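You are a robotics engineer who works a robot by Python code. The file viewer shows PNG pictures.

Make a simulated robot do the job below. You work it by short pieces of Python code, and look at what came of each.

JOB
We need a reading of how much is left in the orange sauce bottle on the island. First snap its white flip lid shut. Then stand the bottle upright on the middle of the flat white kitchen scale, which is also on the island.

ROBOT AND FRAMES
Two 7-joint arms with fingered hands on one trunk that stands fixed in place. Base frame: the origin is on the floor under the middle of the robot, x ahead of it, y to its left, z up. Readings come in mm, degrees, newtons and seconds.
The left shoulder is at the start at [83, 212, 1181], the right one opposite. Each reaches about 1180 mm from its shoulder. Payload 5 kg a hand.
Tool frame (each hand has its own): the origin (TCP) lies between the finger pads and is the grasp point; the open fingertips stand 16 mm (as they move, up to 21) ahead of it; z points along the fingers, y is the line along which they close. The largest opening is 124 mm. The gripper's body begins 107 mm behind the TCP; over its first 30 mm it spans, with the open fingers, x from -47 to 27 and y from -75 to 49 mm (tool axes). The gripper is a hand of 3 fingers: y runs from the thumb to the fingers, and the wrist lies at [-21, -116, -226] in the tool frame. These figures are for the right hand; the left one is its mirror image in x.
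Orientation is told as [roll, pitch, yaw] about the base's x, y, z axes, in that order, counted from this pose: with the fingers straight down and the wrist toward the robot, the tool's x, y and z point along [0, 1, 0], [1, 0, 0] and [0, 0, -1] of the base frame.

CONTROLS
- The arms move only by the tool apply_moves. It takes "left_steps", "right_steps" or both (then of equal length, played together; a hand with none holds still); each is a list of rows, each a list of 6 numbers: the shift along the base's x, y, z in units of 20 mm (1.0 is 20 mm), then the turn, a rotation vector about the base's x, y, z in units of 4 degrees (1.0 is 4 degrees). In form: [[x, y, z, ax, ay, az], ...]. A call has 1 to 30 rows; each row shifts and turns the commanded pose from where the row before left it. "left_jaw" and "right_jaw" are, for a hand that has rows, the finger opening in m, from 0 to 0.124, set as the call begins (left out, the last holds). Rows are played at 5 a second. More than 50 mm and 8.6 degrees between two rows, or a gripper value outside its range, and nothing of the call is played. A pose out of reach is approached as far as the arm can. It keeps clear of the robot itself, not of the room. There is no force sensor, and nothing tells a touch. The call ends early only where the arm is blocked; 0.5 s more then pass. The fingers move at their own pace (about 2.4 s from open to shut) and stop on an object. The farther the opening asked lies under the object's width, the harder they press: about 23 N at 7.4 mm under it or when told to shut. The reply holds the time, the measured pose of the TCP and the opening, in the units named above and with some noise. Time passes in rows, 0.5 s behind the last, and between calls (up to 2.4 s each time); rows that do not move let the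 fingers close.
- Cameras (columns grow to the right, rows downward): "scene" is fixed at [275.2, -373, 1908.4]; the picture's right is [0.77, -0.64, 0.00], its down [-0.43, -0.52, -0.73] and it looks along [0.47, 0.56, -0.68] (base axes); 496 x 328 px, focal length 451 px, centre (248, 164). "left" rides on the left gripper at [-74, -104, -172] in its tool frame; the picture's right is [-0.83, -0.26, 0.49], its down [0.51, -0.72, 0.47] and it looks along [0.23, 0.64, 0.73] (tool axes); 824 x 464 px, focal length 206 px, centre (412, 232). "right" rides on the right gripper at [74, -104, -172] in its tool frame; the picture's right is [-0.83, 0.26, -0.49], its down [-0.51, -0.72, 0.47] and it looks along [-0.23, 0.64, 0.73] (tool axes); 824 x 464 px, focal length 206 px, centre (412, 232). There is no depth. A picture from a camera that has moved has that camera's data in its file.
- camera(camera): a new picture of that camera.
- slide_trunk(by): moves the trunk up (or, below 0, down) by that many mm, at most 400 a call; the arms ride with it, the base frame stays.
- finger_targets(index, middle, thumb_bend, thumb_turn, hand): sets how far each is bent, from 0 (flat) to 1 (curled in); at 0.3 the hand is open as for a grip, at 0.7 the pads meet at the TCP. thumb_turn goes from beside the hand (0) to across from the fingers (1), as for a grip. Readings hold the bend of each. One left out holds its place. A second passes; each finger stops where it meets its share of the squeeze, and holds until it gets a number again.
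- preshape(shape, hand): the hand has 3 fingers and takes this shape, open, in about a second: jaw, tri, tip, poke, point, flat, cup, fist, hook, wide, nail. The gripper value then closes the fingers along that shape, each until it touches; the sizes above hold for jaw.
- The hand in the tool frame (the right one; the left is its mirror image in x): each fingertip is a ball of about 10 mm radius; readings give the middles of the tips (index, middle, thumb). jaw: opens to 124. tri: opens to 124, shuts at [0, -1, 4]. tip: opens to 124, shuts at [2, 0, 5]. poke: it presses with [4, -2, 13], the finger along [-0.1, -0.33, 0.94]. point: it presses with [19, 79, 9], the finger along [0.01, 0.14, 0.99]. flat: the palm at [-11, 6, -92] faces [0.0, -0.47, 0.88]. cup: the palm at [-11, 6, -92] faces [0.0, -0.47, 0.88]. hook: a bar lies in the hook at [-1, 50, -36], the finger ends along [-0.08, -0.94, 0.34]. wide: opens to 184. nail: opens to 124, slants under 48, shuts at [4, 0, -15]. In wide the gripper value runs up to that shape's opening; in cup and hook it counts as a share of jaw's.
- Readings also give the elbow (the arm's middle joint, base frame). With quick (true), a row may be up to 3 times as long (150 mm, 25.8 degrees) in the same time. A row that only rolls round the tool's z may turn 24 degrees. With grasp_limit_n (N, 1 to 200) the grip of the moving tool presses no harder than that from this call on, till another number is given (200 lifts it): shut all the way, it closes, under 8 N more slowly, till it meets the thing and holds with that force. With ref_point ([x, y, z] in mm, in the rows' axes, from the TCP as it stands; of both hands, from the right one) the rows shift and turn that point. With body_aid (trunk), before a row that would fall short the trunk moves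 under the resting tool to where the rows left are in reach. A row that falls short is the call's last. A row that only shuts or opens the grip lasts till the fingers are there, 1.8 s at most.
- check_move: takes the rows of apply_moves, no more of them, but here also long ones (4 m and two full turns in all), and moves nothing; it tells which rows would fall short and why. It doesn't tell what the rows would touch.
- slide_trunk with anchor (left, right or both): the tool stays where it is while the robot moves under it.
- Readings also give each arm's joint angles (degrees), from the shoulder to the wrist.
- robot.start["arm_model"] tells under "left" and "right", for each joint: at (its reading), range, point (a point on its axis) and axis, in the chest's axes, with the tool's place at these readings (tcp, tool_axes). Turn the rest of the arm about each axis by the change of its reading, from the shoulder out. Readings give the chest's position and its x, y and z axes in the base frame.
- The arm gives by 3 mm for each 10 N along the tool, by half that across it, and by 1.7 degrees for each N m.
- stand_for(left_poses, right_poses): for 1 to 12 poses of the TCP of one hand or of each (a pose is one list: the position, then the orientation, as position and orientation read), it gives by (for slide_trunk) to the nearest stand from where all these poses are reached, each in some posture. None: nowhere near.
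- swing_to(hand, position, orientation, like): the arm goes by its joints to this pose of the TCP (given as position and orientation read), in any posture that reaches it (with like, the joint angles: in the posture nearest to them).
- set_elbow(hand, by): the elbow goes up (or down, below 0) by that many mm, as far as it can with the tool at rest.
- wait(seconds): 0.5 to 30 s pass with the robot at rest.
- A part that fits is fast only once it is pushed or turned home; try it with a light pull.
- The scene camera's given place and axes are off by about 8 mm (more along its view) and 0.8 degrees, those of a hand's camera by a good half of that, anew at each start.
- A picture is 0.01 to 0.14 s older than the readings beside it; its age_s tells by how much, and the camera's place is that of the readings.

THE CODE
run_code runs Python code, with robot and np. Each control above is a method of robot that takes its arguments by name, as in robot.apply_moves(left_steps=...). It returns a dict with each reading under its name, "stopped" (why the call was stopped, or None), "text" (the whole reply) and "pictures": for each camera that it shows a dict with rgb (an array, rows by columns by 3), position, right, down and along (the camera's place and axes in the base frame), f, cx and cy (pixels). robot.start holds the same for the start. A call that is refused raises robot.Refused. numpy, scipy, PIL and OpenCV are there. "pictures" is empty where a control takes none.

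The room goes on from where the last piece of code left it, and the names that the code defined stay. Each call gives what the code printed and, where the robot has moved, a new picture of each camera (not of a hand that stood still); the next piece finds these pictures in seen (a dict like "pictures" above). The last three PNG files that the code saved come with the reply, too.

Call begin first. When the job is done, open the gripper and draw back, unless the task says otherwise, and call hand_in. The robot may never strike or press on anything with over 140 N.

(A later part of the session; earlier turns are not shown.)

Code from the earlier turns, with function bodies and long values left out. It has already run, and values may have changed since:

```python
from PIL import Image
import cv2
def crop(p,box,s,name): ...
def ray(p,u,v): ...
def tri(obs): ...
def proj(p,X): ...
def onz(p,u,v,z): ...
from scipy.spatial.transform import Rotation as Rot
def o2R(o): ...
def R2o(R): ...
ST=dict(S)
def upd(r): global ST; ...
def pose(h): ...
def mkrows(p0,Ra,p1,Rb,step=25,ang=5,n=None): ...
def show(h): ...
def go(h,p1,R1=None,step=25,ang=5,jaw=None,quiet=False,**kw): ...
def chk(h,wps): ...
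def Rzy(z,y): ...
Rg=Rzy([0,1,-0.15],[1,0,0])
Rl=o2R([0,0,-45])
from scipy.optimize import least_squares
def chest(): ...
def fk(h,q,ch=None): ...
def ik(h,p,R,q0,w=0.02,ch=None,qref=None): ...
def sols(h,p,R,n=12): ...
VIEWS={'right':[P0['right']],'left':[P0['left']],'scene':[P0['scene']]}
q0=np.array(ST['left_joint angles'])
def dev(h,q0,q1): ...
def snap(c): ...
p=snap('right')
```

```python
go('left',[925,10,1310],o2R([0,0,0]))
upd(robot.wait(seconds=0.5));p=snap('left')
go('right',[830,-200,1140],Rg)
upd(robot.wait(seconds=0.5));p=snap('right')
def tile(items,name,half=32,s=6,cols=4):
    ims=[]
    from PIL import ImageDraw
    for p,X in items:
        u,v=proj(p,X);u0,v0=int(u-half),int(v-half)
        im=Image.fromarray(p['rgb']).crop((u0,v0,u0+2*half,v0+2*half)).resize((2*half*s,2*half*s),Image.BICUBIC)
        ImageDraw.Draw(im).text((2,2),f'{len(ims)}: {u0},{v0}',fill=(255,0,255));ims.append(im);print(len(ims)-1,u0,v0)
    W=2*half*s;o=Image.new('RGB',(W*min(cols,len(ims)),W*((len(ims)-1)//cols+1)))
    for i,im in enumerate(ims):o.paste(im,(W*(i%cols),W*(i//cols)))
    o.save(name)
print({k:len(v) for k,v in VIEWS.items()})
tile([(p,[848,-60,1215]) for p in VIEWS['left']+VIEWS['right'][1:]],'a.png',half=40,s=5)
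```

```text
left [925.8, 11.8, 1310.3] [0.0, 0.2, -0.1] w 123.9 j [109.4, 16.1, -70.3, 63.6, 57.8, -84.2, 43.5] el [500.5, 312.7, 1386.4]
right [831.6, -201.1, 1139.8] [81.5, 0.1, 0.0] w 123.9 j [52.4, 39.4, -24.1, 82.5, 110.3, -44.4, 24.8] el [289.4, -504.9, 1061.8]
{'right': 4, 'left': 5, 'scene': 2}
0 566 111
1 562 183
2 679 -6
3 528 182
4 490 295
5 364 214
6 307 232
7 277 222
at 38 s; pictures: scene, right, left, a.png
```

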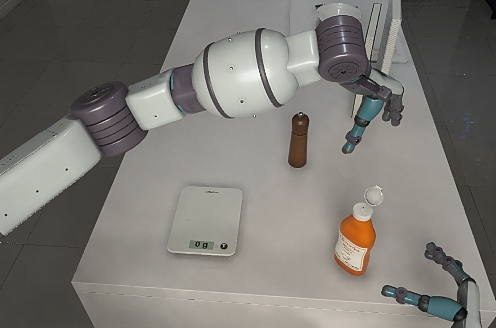

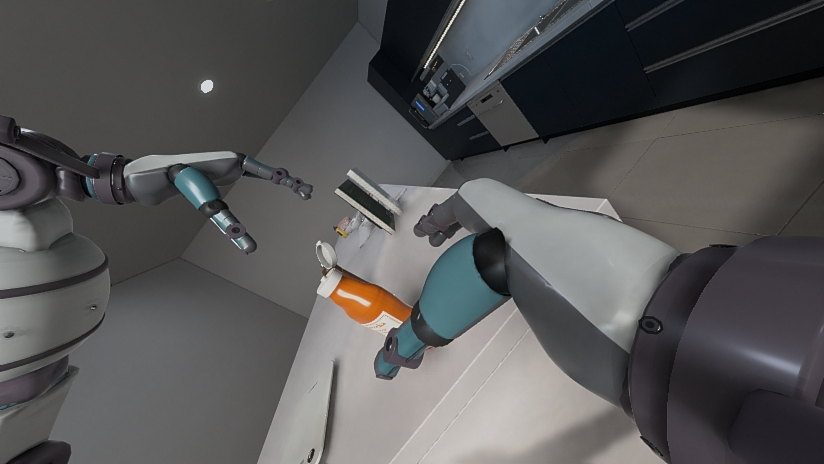

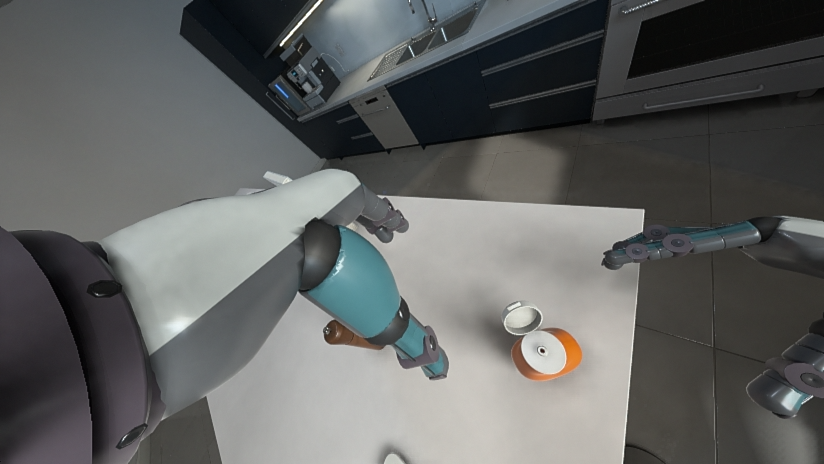

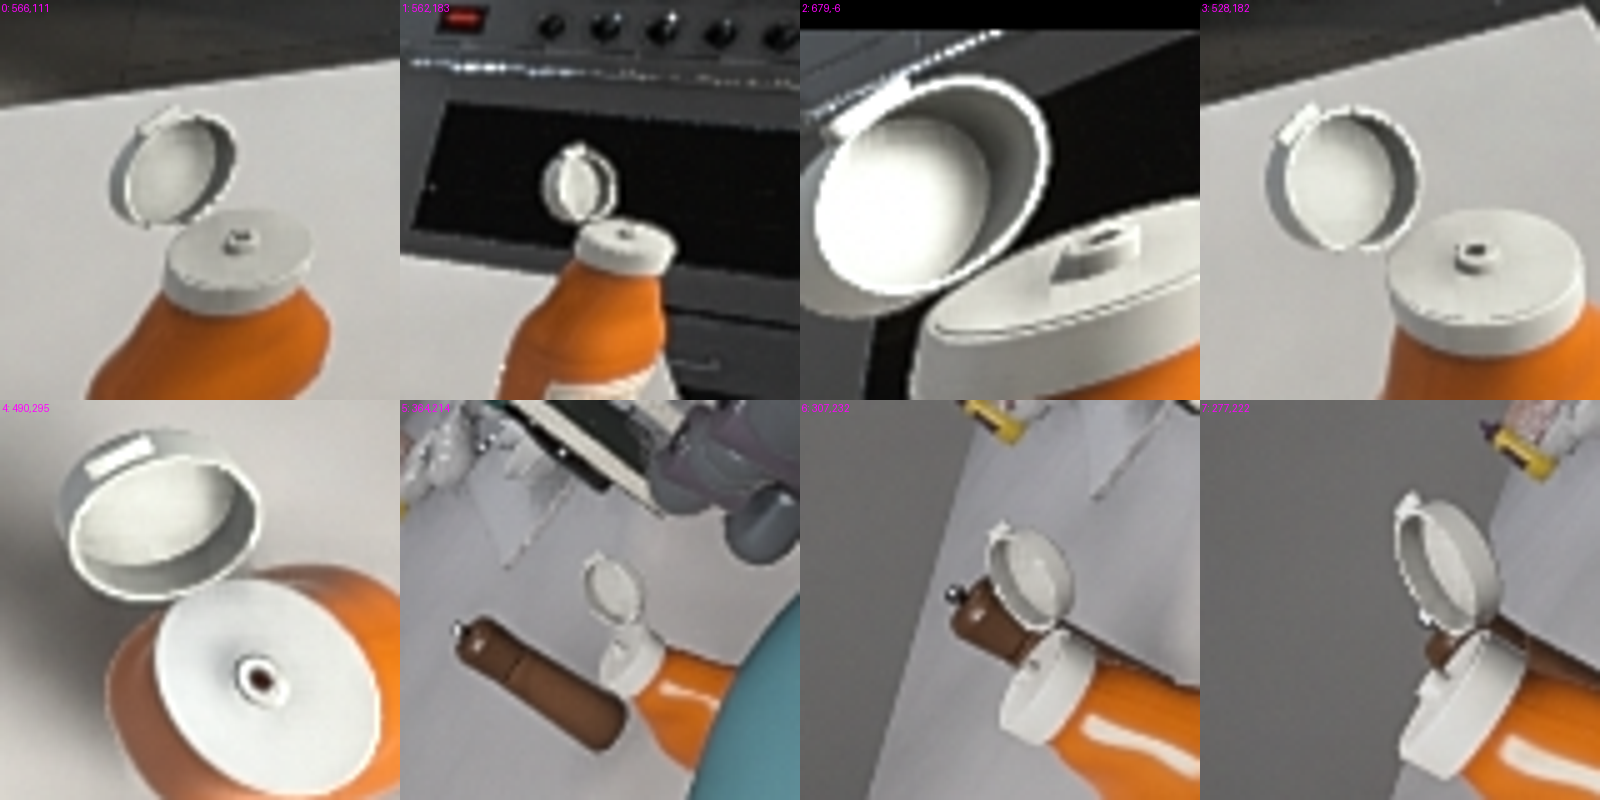

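```python
L=VIEWS['left'];Rv=VIEWS['right'];Sc=VIEWS['scene']
OBS={
'nozzle':[('left',0,566+241/5,111+235/5),('left',1,562+225/5,183+232/5),('left',2,679+303/5,-6+236/5),('left',3,528+275/5,182+250/5),('left',4,490+262/5,295+280/5),('right',1,364+218/5,214+245/5),('right',2,307+233/5,232+264/5),('right',3,277+225/5,222+284/5),('right',0,290+387/8,105+283/8),('scene',0,320+347/8,170+303/8)],
'tab':[('left',0,566+158/5,111+120/5),('left',1,562+174/5,183+150/5),('left',2,679+70/5,-6+108/5),('left',3,528+98/5,182+123/5),('left',4,490+120/5,295+57/5),('right',1,364+195/5,214+158/5),('right',2,307+198/5,232+132/5),('right',3,277+207/5,222+102/5),('right',0,290+486/8,105+130/8),('scene',0,320+473/8,170+140/8)],
'mill':[('left',0,438,208.5),('left',1,476,236),('left',2,434.5,188),('left',4,328,331),('right',1,364+59/5,214+229/5),('right',2,307+153/5,232+196/5),('right',0,243.5,38.5),('scene',0,300.5,114.5)],
'corner':[('left',0,663.5,121),('left',3,605,183.2),('left',4,644.5,209),('left',2,785,66),('right',0,416,213.5)],
'button':[('left',0,455+690/6,280+315/6),('left',1,597,358.5),('left',2,702,403),('right',0,25+703/5,95+465/5),('right',2,338.5,429),('scene',0,155+552/8,175+569/8)],
'lcd1':[('left',0,455+603/6,280+557/6),('right',0,25+339/5,95+441/5),('scene',0,155+281/8,175+521/8)],
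'lcd2':[('left',0,455+637/6,280+374/6),('right',0,25+605/5,95+441/5),('scene',0,155+472/8,175+536/8),('left',2,681,424)],
'logo':[('left',0,455+153/6,280+260/6),('right',0,25+490/5,95+129/5),('scene',0,155+456/8,175+136/8),('left',2,496,365),('left',1,508,346.5)],
}
def corr(p,c):
    Rc=np.c_[p['right'],p['down'],p['along']];U,_,Vt=np.linalg.svd(Rc);Rc=U@Vt
    q=dict(p);q['position']=np.array(p['position'])+Rc@c[:3];Rn=Rc@Rot.from_rotvec(np.radians(c[3:])).as_matrix()
    q['right'],q['down'],q['along']=Rn.T;return q
cams=['left','right','scene']
def bundle(OBS):
    names=list(OBS)
    X0=np.array([tri([(VIEWS[c][i],u,v) for c,i,u,v in OBS[n]])[0] for n in names])
    sg=np.array([3,3,3,.3,.3,.3]*2+[6,6,10,.6,.6,.6])
    def f(x):
        C={c:x[6*k:6*k+6] for k,c in enumerate(cams)};X=x[18:].reshape(-1,3);out=[x[:18]/sg]
        cache={}
        for n,Xi in zip(names,X):
            for c,i,u,v in OBS[n]:
                if (c,i) not in cache: cache[c,i]=corr(VIEWS[c][i],C[c])
                out.append((proj(cache[c,i],Xi)-[u,v])/0.6)
        return np.concatenate(out)
    o=least_squares(f,np.r_[np.zeros(18),X0.ravel()],loss='soft_l1')
    C={c:o.x[6*k:6*k+6] for k,c in enumerate(cams)};X=dict(zip(names,o.x[18:].reshape(-1,3)))
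    k=18
    cov=np.sqrt(np.diag(np.linalg.inv(o.jac.T@o.jac)))
    for j,n in enumerate(names):
        m=len(OBS[n]);print(n,X[n].round(1),cov[18+3*j:21+3*j].round(1),(np.linalg.norm(o.fun[k:k+2*m].reshape(-1,2),axis=1)*.6).round(1));k+=2*m
    for c in cams:print(c,C[c].round(2))
    return C,X
CAL,X=bundle(OBS)
```

```text
nozzle [ 837.   -59.2 1200.2] [1.6 1.2 1.2] [0.6 1.5 0.2 0.6 0.3 0.7 2.4 1.  0.6 0.2]
tab [ 878.9  -58.7 1232. ] [1.5 1.2 1.1] [0.5 0.7 0.3 0.3 0.1 0.8 0.8 0.9 0.6 0.2]
mill [ 988.   272.4 1176.6] [2.  1.7 1.4] [0.9 0.6 1.4 0.4 0.4 0.4 0.1 0.3]
corner [ 990.6 -355.7  993.7] [1.8 2.5 2.7] [0.8 0.6 0.5 0.6 1.6]
button [ 632.5  164.  1019.8] [1.6 1.2 1.9] [0.5 0.9 0.2 0.4 1.2 0.2]
lcd1 [ 580.3  231.3 1021.5] [1.8 1.7 2.7] [0.7 0.2 0.1]
lcd2 [ 623.3  190.2 1020. ] [1.7 1.2 2.2] [1.1 0.2 0.5 0.4]
logo [ 718.2  327.8 1017.9] [1.9 1.5 2. ] [0.5 0.8 0.4 0.4 0.2]
left [-0.52  0.08  4.39  0.1  -0.34  0.3 ]
right [ 1.25 -3.48 -1.08  0.42 -0.08 -0.01]
scene [ -0.87   4.49 -10.22  -0.65  -0.24   1.04]
at 38 s; pictures: none, as the robot has not moved
```

```python
from PIL import ImageDraw
def cv(c,i): return corr(VIEWS[c][i],CAL[c])
def rect(p,org,eu,ev,W,H,s=5,grid=10):
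    # plane picture: centre org, right eu, up ev
    u,v=np.meshgrid((np.arange(W*s)+.5)/s-W/2,H/2-(np.arange(H*s)+.5)/s)
    P=np.array(org,float)+u[...,None]*np.array(eu,float)+v[...,None]*np.array(ev,float)-p['position']
    z=P@p['along'];mx=p['cx']+p['f']*(P@p['right'])/z-.5;my=p['cy']+p['f']*(P@p['down'])/z-.5
    im=Image.fromarray(cv2.remap(p['rgb'],mx.astype('f4'),my.astype('f4'),cv2.INTER_CUBIC)).convert('RGBA')
    ov=Image.new('RGBA',im.size);d=ImageDraw.Draw(ov)
    for g in range(-300,301,grid):
        col=(0,0,255,140) if g==0 else ((0,150,0,110) if g%50==0 else (0,200,200,60))
        d.line([((g+W/2)*s,0),((g+W/2)*s,H*s)],fill=col);d.line([(0,(g+H/2)*s),(W*s,(g+H/2)*s)],fill=col)
    return Image.alpha_composite(im,ov).convert('RGB')
def hcat(ims,name):
    o=Image.new('RGB',(sum(i.width for i in ims),max(i.height for i in ims)));x=0
    for i in ims:o.paste(i,(x,0));x+=i.width
    o.save(name)
hcat([rect(cv('left',4),[837,-59,z],[0,-1,0],[1,0,0],140,140) for z in(1195,1125)],'a.png')
hcat([rect(cv(c,i),[837,-59,1120],[1,0,0],[0,0,1],140,260,3) for c,i in(('right',3),('right',2),('left',3))]+[rect(cv('right',0),[837,-59,1120],[0,-1,0],[0,0,1],140,260,3)],'b.png')
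e1=np.array([1,-1,0])/2**.5;e2=np.array([1,1,0])/2**.5
hcat([rect(cv(c,i),[653,262,1019.5],e1,e2,220,280,2) for c,i in(('left',0),('right',0),('scene',0))],'c.png')
```

```text
at 38 s; pictures: a.png, b.png, c.png
```

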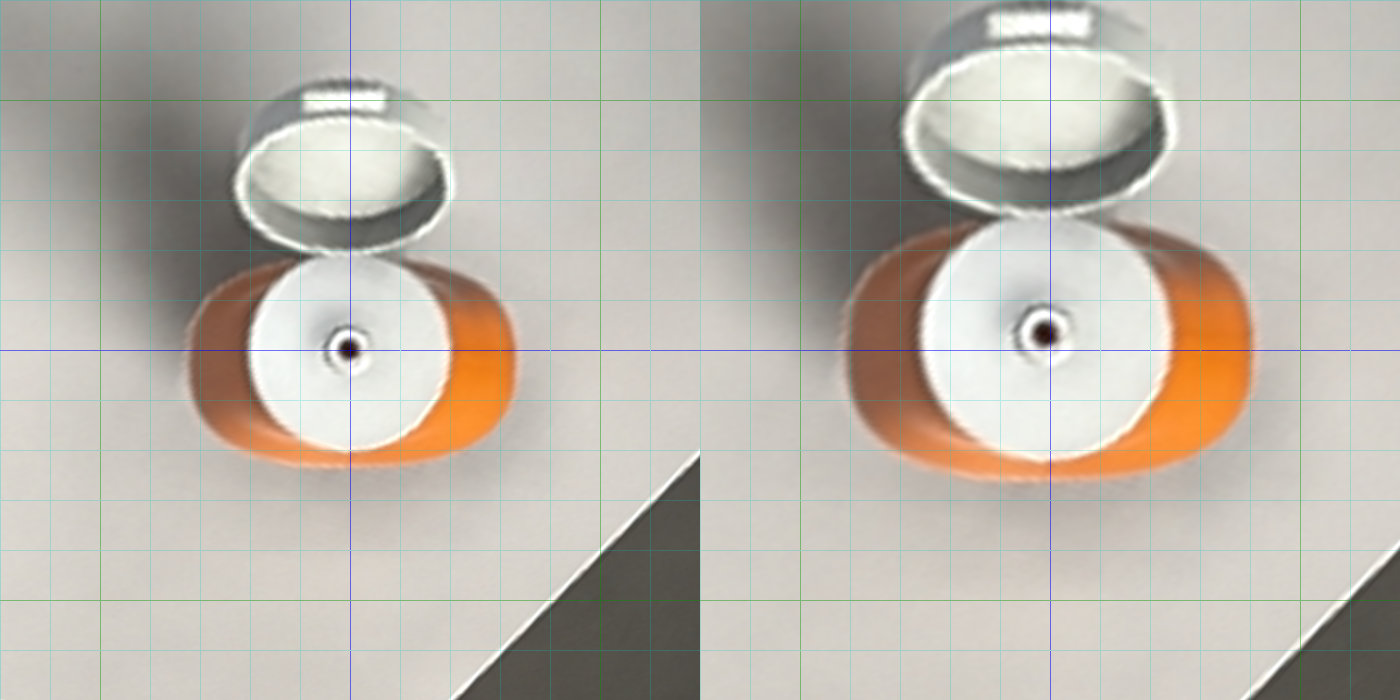

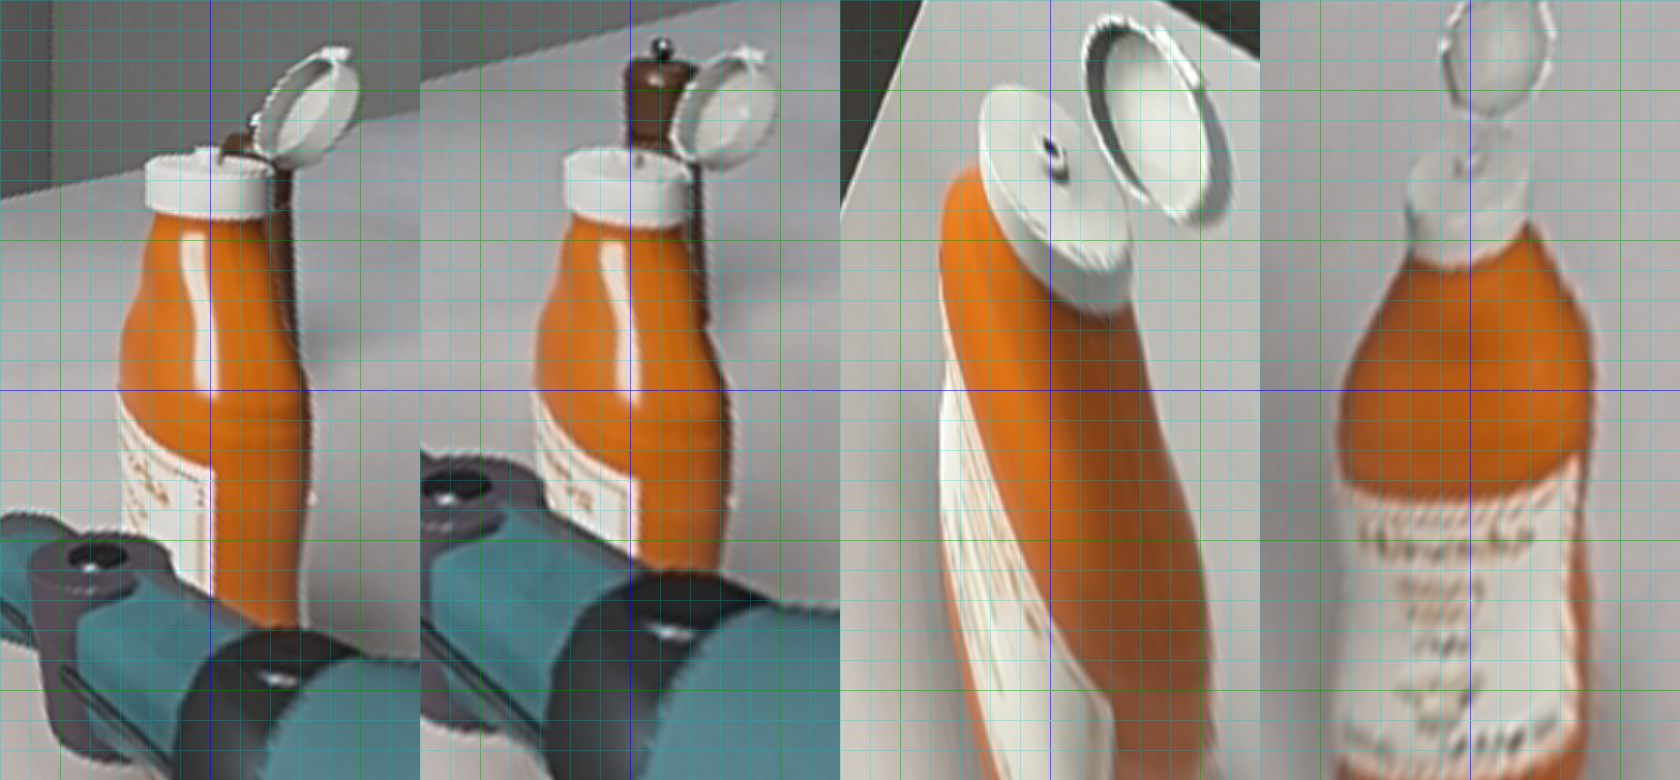

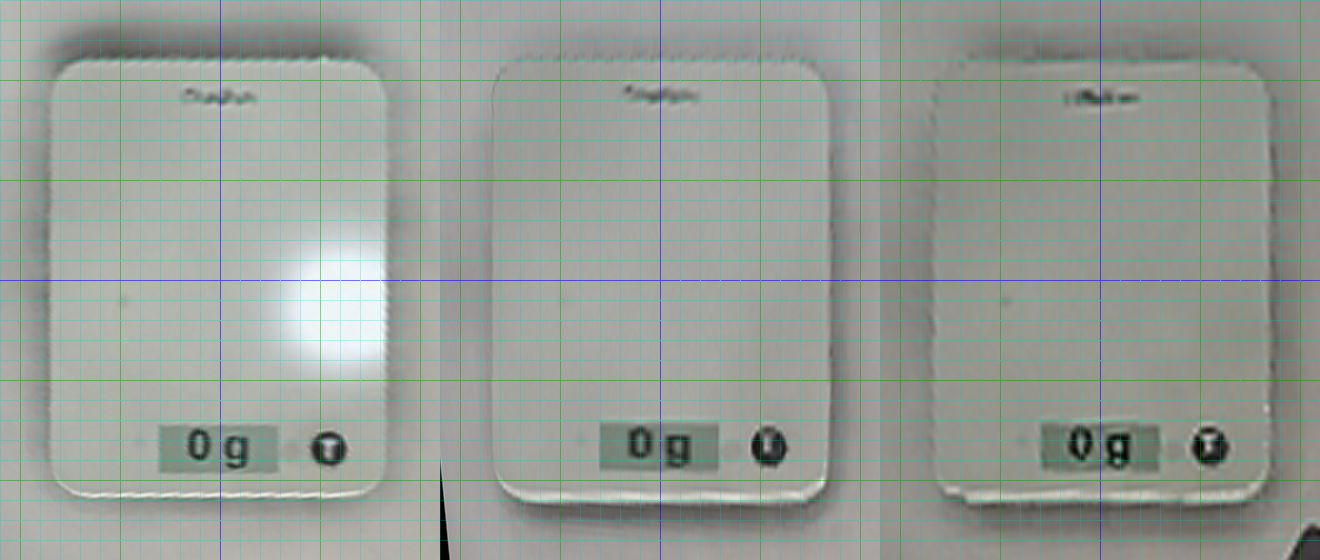

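```python
r=upd(robot.preshape(shape='poke',hand='left'));print(ST['left_fingertips'],ST['left_bend'])
Rg=Rzy([0,1,-0.12],[1,0,0])
go('right',[837,-170,1108],Rg)
go('right',[837,-65,1100],Rg,step=12)
go('right',[837,-65,1100],Rg)
```

```text
[[-4.7, 9.3, 6.0], [13.4, -3.6, -54.5], [-14.7, -0.6, -44.8]] [0.65, 0.92, 1.0, 0.92]
right [837.4, -167.6, 1109.8] [82.9, -0.2, 0.1] w 123.9 j [51.0, 35.7, -24.3, 81.1, 109.9, -42.8, 22.1] el [292.0, -480.8, 1037.5]
right [838.4, -67.1, 1099.6] [83.6, -0.2, 0.0] w 123.9 j [52.4, 31.0, -30.9, 83.9, 102.7, -34.9, 28.4] el [312.7, -441.2, 1024.9]
right [836.5, -63.8, 1099.6] [83.3, 0.2, 0.1] w 123.9 j [52.6, 31.4, -31.5, 84.5, 101.9, -34.6, 29.7] el [312.8, -446.5, 1026.4]
at 43 s; pictures: scene, right, left
```

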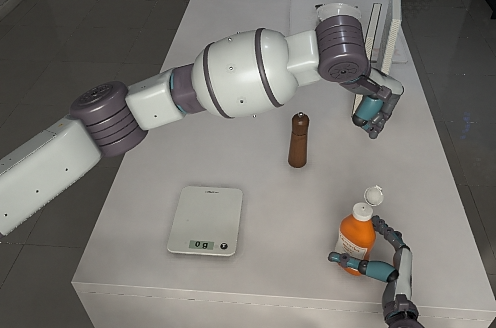

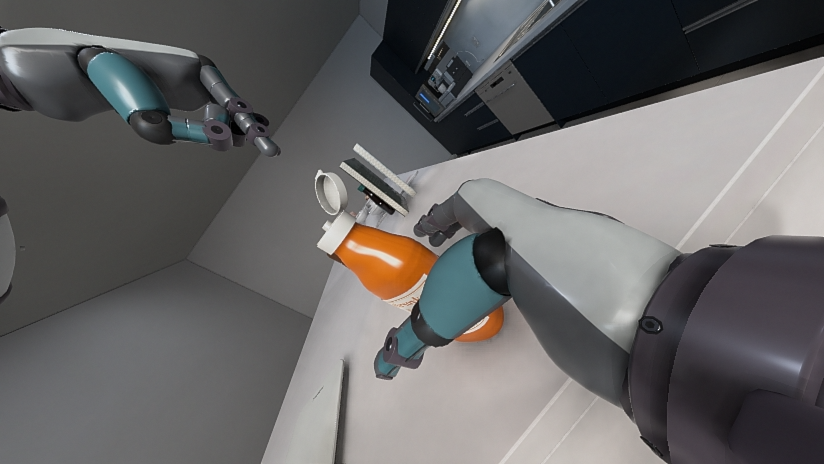

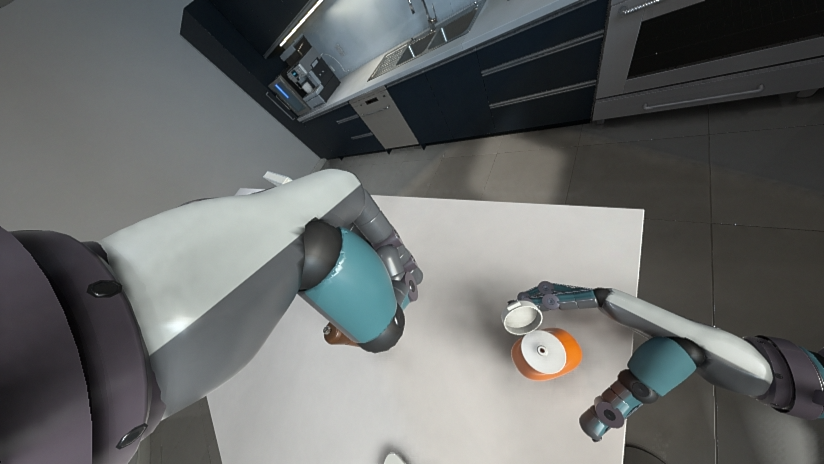

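```python
def tips(h):
    p,R=pose(h);return p+np.array(ST[h+'_fingertips'])@R.T
Z=[[0,0,0,0,0,0]]
r=upd(robot.apply_moves(right_steps=Z*5,right_jaw=0.075));show('right')
r=upd(robot.apply_moves(right_steps=Z*12,right_jaw=0.0,grasp_limit_n=7));show('right');print(ST['right_fingertips'],tips('right').round(1))
upd(robot.wait(seconds=1));show('right')
pl=corr(robot.camera(camera='left')['pictures']['left'],CAL['left']);pr=corr(robot.camera(camera='right')['pictures']['right'],CAL['right'])
hcat([rect(pl,[837,-59,z],[0,-1,0],[1,0,0],140,140) for z in(1196,1105)],'a.png')
hcat([rect(pr,[837,-59,1190],[1,0,0],[0,0,1],200,200,4)],'b.png')
```

```text
right [836.4, -64.0, 1099.7] [83.3, 0.2, 0.1] w 75.7 j [52.6, 31.4, -31.4, 84.5, 101.9, -34.6, 29.7] el [311.5, -442.8, 1026.0]
right [836.6, -63.4, 1099.6] [83.3, 0.2, 0.1] w 47.9 j [52.6, 31.3, -31.5, 84.5, 101.9, -34.5, 29.7] el [314.2, -445.0, 1027.1]
[[7.4, 36.5, 4.2], [-15.4, 35.8, 5.4], [-0.6, -30.4, 2.8]] [[ 873.1  -58.3 1106.3]
 [ 872.3  -59.8 1083.6]
 [ 806.2  -60.7 1098.8]]
right [836.6, -63.4, 1099.5] [83.3, 0.2, 0.1] w 47.9 j [52.6, 31.3, -31.5, 84.5, 101.9, -34.6, 29.7] el [314.2, -445.0, 1027.1]
at 51 s; pictures: scene, right, a.png, b.png
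```

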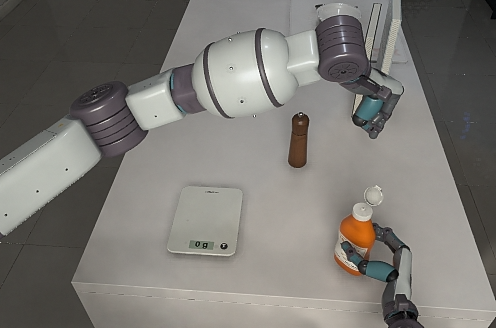

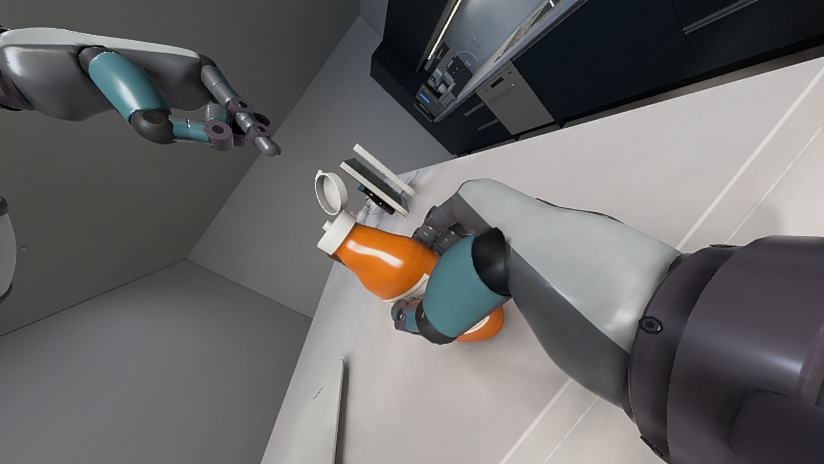

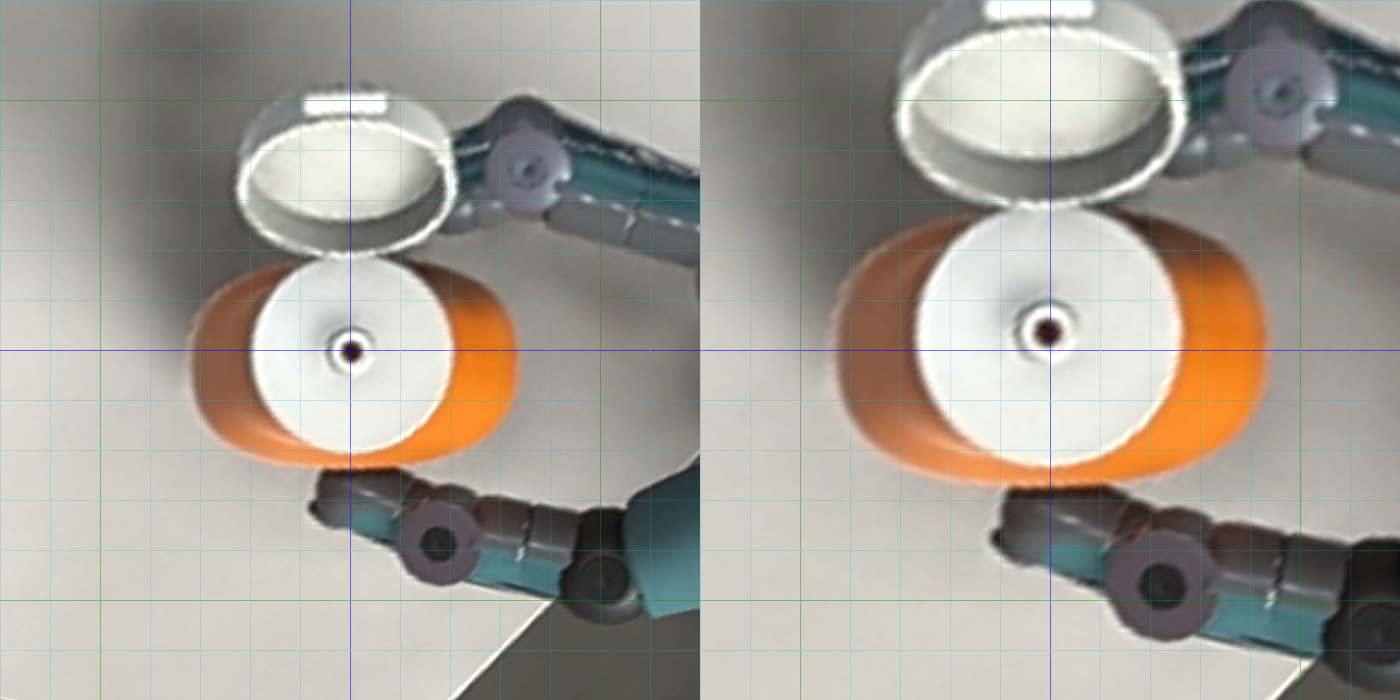

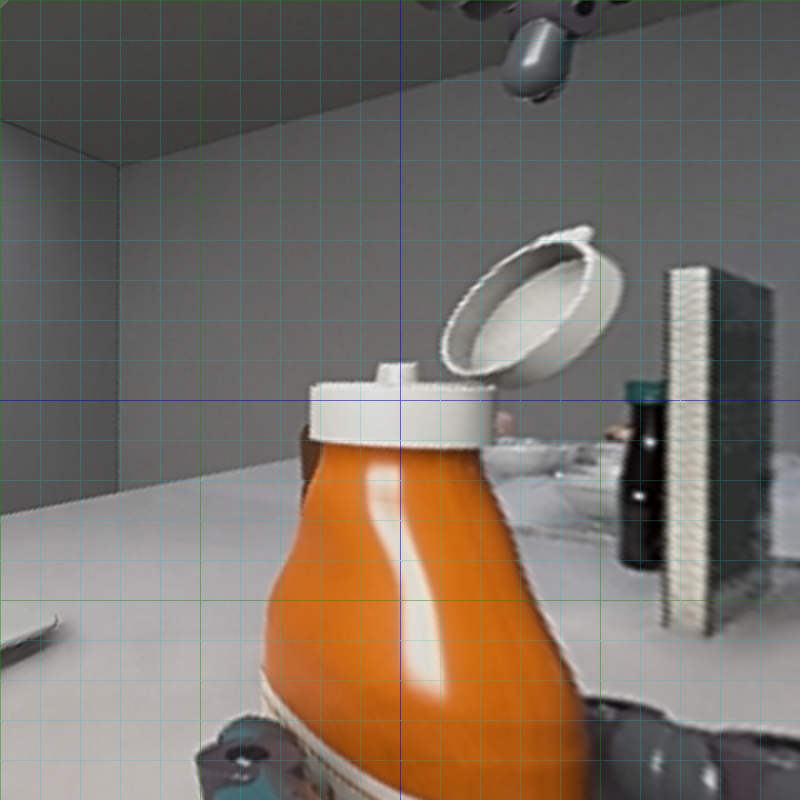

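```python
Rp=o2R([0,-8,-8]);BT=np.array([-4.7,9.3,6.0])
def goB(B,R=None,**kw):
    R=Rp if R is None else R
    r=go('left',np.array(B,float)-R@BT,R,**kw);print('ball',tips('left')[0].round(1),ST['left_fingertips'][0]);return r
def look(name='a.png',org=[845,-59,1215]):
    pr=corr(robot.camera(camera='right')['pictures']['right'],CAL['right']);pl=corr(robot.camera(camera='left')['pictures']['left'],CAL['left'])
    ps=corr(robot.camera(camera='scene')['pictures']['scene'],CAL['scene'])
    a=rect(pr,org,[1,0,0],[0,0,1],140,140,4)
    u,v=proj(pl,org);b=Image.fromarray(pl['rgb']).crop((int(u-56),int(v-56),int(u+56),int(v+56))).resize((560,560),Image.BICUBIC)
    u,v=proj(ps,org);c=Image.fromarray(ps['rgb']).crop((int(u-35),int(v-35),int(u+35),int(v+35))).resize((560,560),Image.BICUBIC)
    hcat([a,b,c],name);return pr,pl,ps
goB([912,-59,1275]);goB([910,-59,1215],step=10);goB([910,-59,1215])
_=look()
```

```text
left [900.8, -52.3, 1280.5] [0.3, -8.0, -8.2] w 0.0 j [106.2, 17.7, -72.7, 75.5, 52.7, -76.8, 47.9] el [502.9, 322.4, 1359.9]
ball [ 903.   -56.6 1276.8] [-4.0, 2.3, 4.0]
left [901.8, -54.6, 1218.2] [0.3, -7.9, -7.8] w 0.0 j [102.2, 18.4, -74.2, 77.3, 49.4, -74.3, 50.6] el [498.0, 331.8, 1324.2]
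ball [ 904.1  -58.9 1214.5] [-4.0, 2.3, 4.0]
left [900.1, -52.7, 1220.6] [-0.5, -7.9, -8.2] w 0.0 j [102.0, 19.0, -73.8, 77.8, 49.8, -73.7, 50.3] el [499.4, 334.4, 1324.6]
ball [ 902.3  -57.1 1217. ] [-4.0, 2.3, 4.0]
at 54 s; pictures: scene, left, a.png
```

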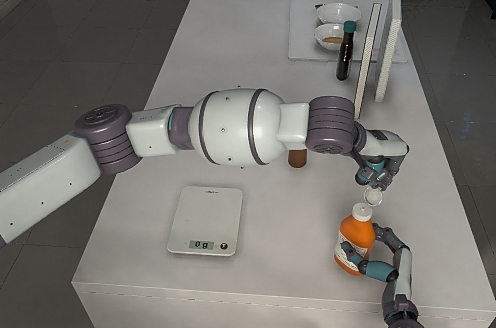

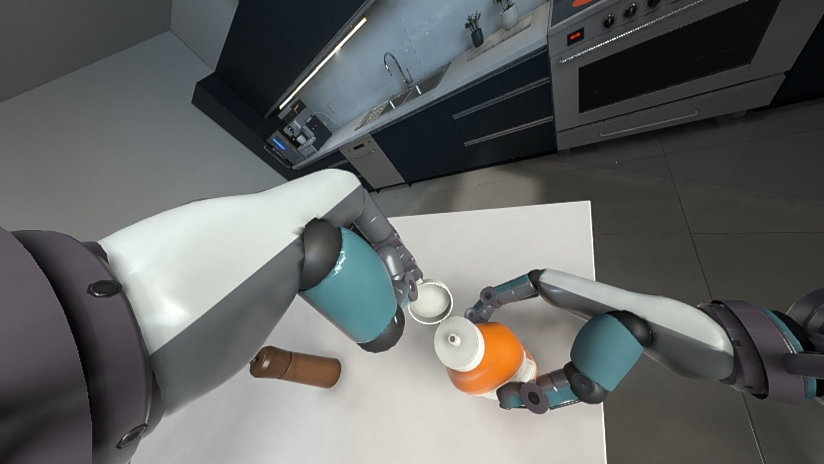

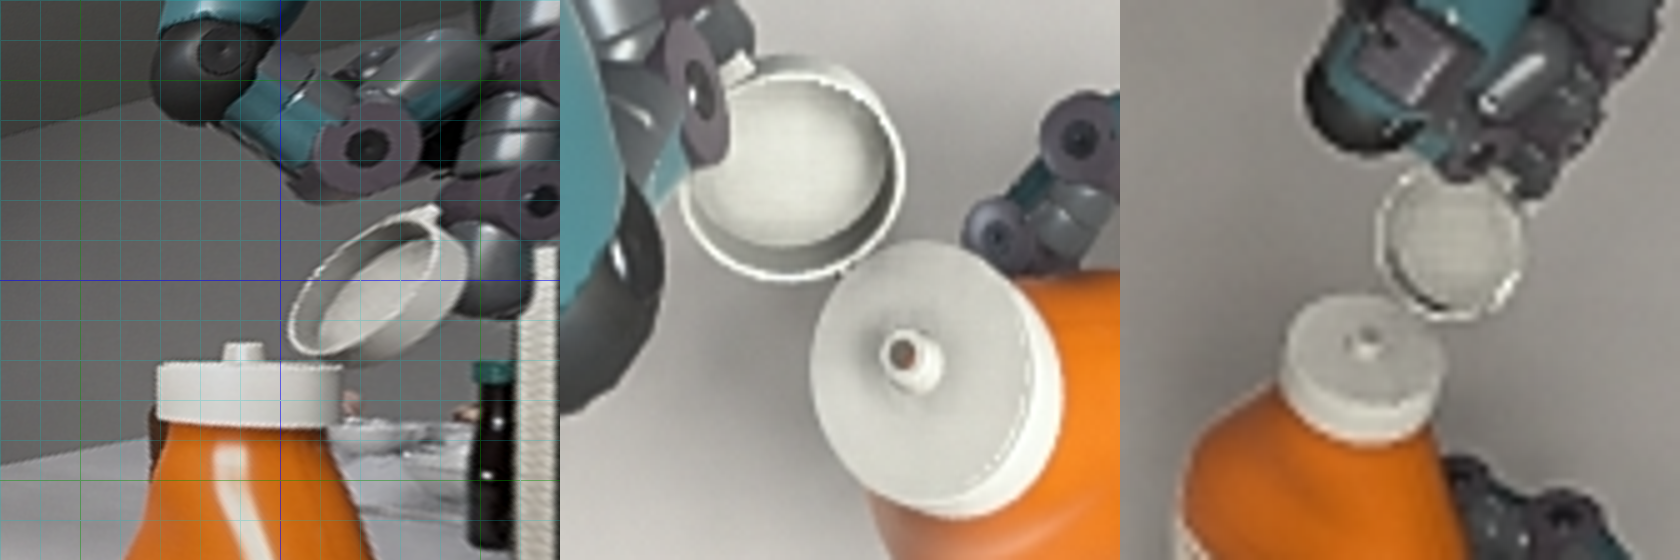

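```python
BT=np.array([-4.0,2.3,4.0])
def pathB(pts,step=3):
    b=tips('left')[0];rows=[]
    for p in pts:
        p=np.array(p,float);n=int(np.ceil(np.linalg.norm(p-b)/step));rows+=[list(map(float,np.r_[(p-b)/n/20,0,0,0]))]*n;b=p
    while rows:
        r=upd(robot.apply_moves(left_steps=rows[:30]));rows=rows[30:]
        if r['stopped']:break
    upd(robot.wait(seconds=0.5))
    print('ball',tips('left')[0].round(1),ST['left_fingertips'][0],'tcp',ST['left_position'],ST['left_orientation']);show('right')
upd(robot.wait(seconds=0.5))
pathB([[894,-59,1218],[880,-59,1226]])
_=look('a.png')
pathB([[871,-59,1230],[861,-59,1232]])
_=look('b.png')
```

```text
ball [ 879.7  -58.5 1226.4] [-4.0, 2.3, 4.0] tcp [877.5, -54.1, 1230.0] [-0.5, -7.9, -8.2]
right [836.7, -63.5, 1099.5] [83.1, 0.2, 0.0] w 47.4 j [52.6, 31.4, -31.5, 84.5, 101.9, -34.6, 29.7] el [314.2, -445.0, 1027.1]
ball [ 860.3  -58.  1231.4] [-4.0, 2.3, 4.0] tcp [858.1, -53.6, 1235.0] [-0.5, -7.9, -8.2]
right [836.7, -63.5, 1099.5] [83.1, 0.2, 0.0] w 47.5 j [52.5, 31.3, -31.4, 84.3, 102.0, -34.6, 29.6] el [312.4, -443.0, 1025.0]
at 60 s; pictures: scene, left, a.png, b.png
```

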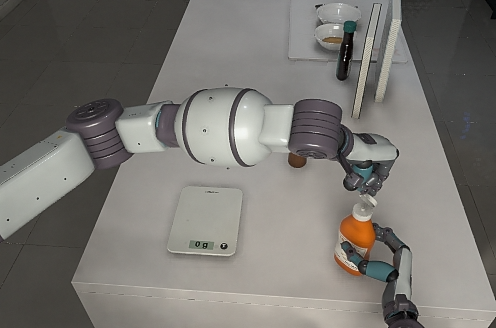

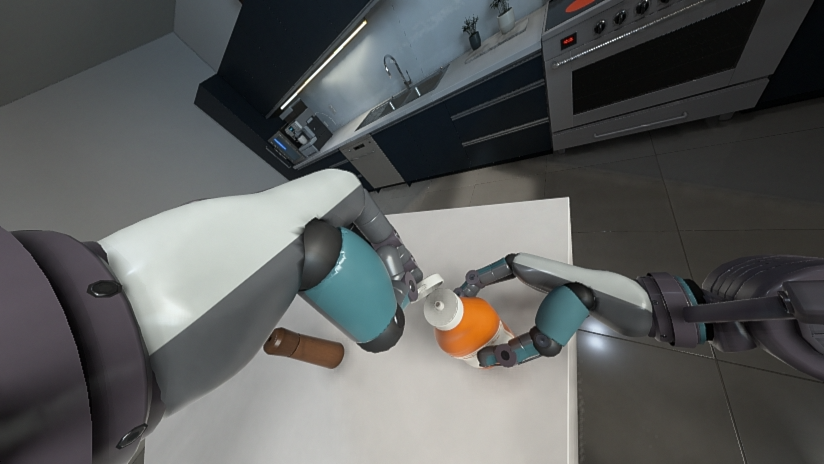

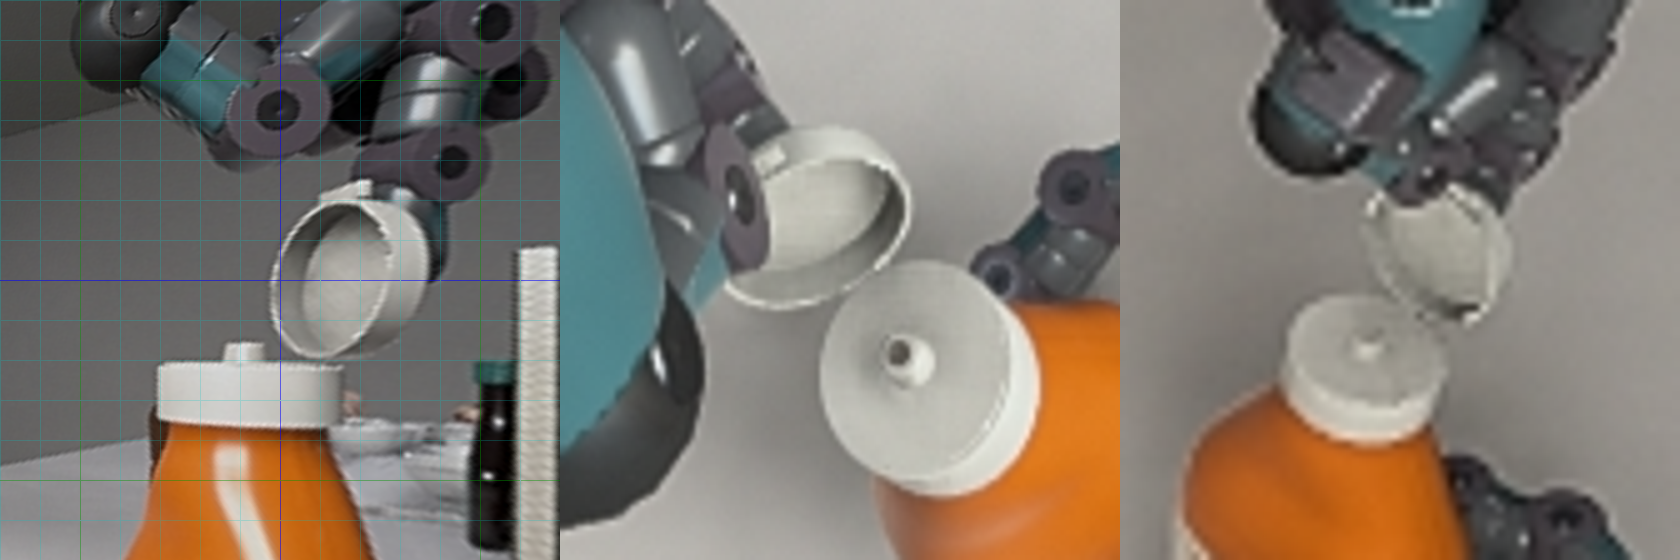

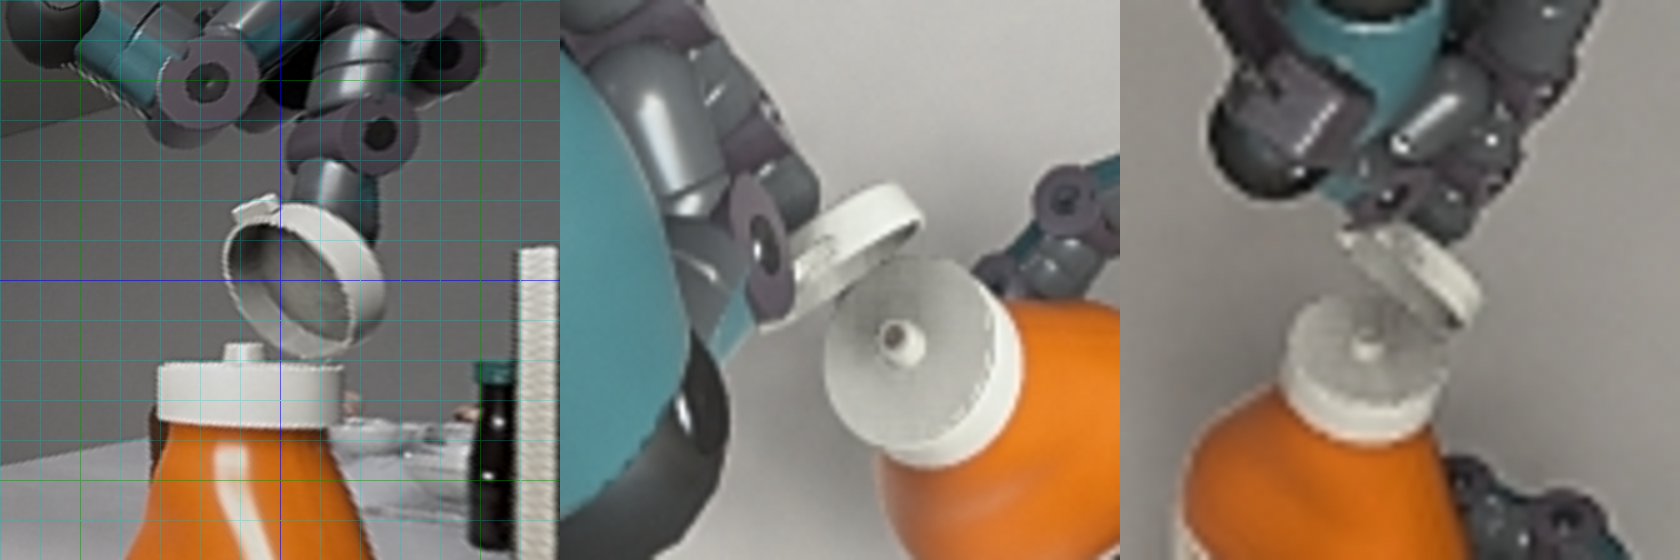

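```python
pathB([[852,-59,1231],[843,-59.5,1228],[835,-59.5,1223],[831,-59.5,1219]])
_=look('a.png',[840,-59,1205])
```

```text
ball [ 831.8  -59.7 1218.9] [-4.0, 2.3, 4.0] tcp [829.6, -55.3, 1222.5] [-0.5, -7.9, -8.2]
right [836.7, -63.6, 1099.5] [83.1, 0.2, 0.0] w 47.5 j [52.5, 31.3, -31.4, 84.3, 101.9, -34.6, 29.6] el [312.4, -443.0, 1025.0]
at 63 s; pictures: scene, left, a.png
```

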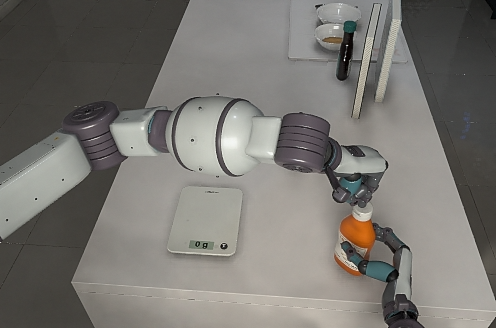

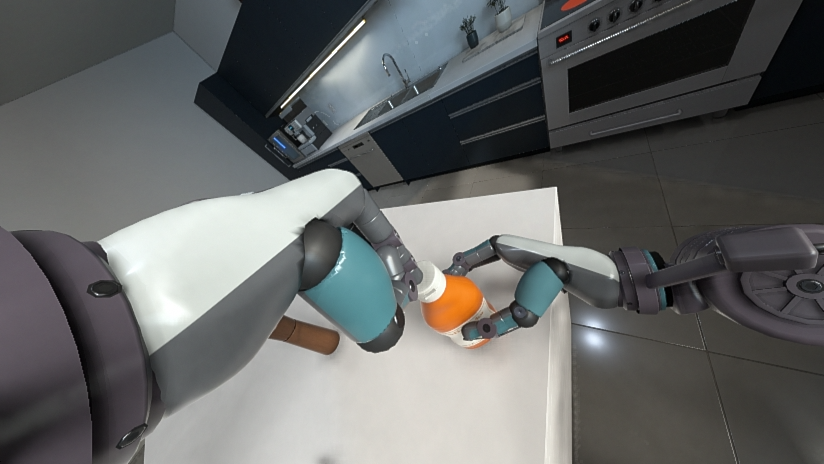

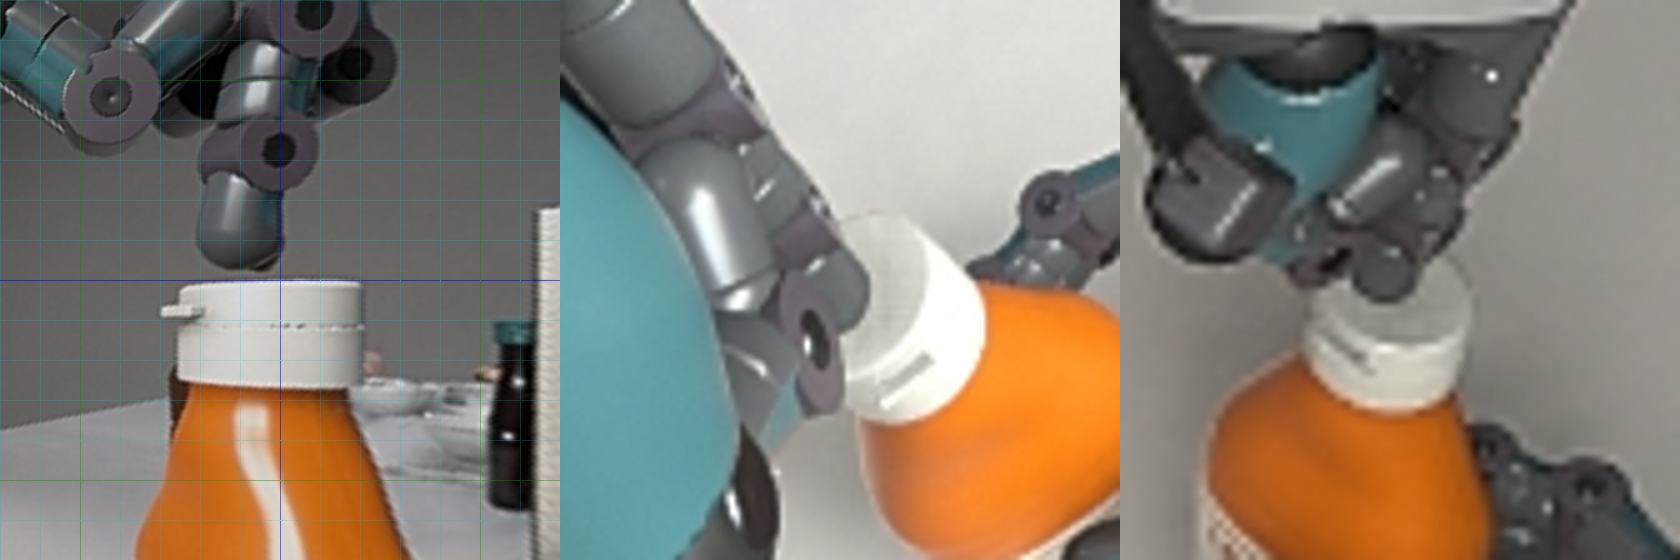

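```python
def capcrop():
    p=robot.camera(camera='right')['pictures']['right'];pr=corr(p,CAL['right'])
    return rect(pr,[837,-59,1200],[1,0,0],[0,0,1],64,50,8,grid=50)
ims=[capcrop()]
for i in range(5):
    r=upd(robot.apply_moves(left_steps=[[0,0,-0.05,0,0,0]]*2+Z))
    print(i,'cmd',1218.9-2*(i+1),'ball',tips('left')[0].round(1),ST['left_fingertips'][0],ST['left_position'],ST['left_orientation'],ST['right_position'],ST['right_width'])
    if i in(2,4): ims.append(capcrop())
    if r['stopped']:break
hcat(ims,'a.png')
```

```text
0 cmd 1216.9 ball [ 833.1  -60.2 1215.7] [-4.0, 2.3, 4.0] [830.9, -55.8, 1219.3] [-0.5, -7.9, -8.2] [836.8, -63.6, 1099.4] 47.5
1 cmd 1214.9 ball [ 832.1  -60.6 1215.3] [-4.0, 2.3, 4.0] [829.9, -56.2, 1218.9] [-0.6, -8.0, -8.2] [836.6, -63.6, 1099.4] 47.6
2 cmd 1212.9 ball [ 829.6  -61.4 1214.9] [-4.3, -0.3, 3.3] [830.1, -57.1, 1218.2] [-0.6, -8.0, -8.2] [836.7, -63.6, 1099.4] 47.6
3 cmd 1210.9 ball [ 831.7  -60.7 1215.8] [-5.4, 1.9, 3.6] [830.1, -55.0, 1219.0] [-0.9, -8.3, -8.1] [836.1, -63.6, 1099.4] 47.3
4 cmd 1208.9 ball [ 831.3  -59.  1215.6] [-3.8, 1.6, 3.8] [829.7, -54.9, 1219.1] [-0.9, -8.4, -8.1] [835.2, -65.0, 1099.2] 47.1
at 68 s; pictures: scene, left, a.png
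```

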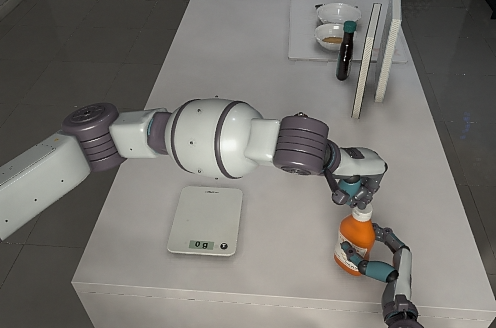

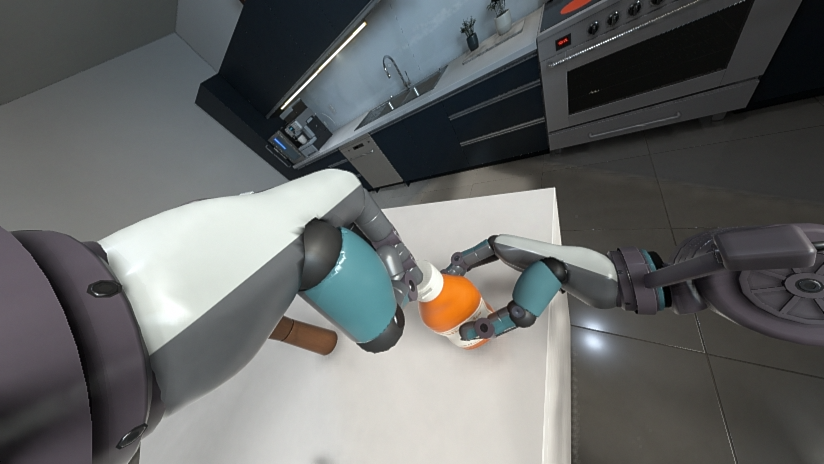

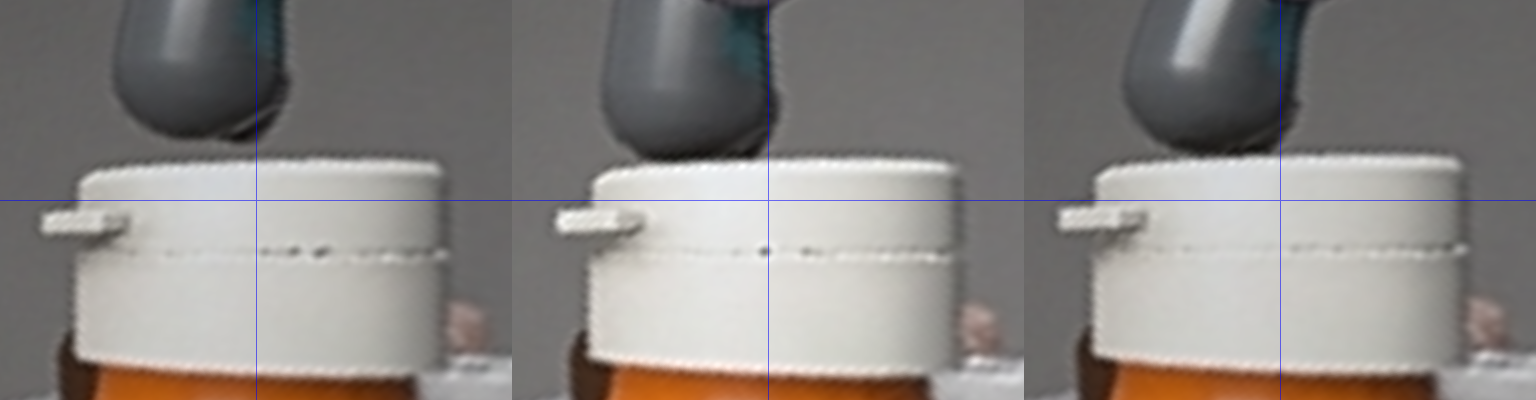

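```python
r=upd(robot.apply_moves(left_steps=[[0,0,0.15,0,0,0]]*5+[[0,0,0.75,0,0,0]]*4));show('left');show('right')
upd(robot.wait(seconds=1));show('right');print(ST['right_fingertips'])
ims.append(capcrop());hcat([ims[0],ims[-1]],'a.png')
pr,pl,ps=look('b.png',[837,-59,1200])
```

```text
left [828.5, -54.5, 1287.7] [-0.5, -8.0, -8.1] w 0.0 j [105.3, 22.1, -71.9, 88.9, 52.6, -82.4, 55.2] el [488.9, 360.4, 1356.5]
right [835.7, -65.1, 1099.5] [83.1, 0.2, 0.0] w 46.8 j [52.3, 31.2, -31.4, 84.2, 102.0, -34.6, 29.4] el [315.1, -442.4, 1027.4]
right [836.2, -64.8, 1100.0] [83.1, 0.2, 0.0] w 46.8 j [52.3, 31.2, -31.4, 84.2, 102.0, -34.6, 29.4] el [315.1, -442.4, 1027.4]
[[8.0, 34.3, 5.8], [-15.3, 35.6, 4.4], [-0.5, -30.7, 3.1]]
at 71 s; pictures: scene, left, a.png, b.png
```

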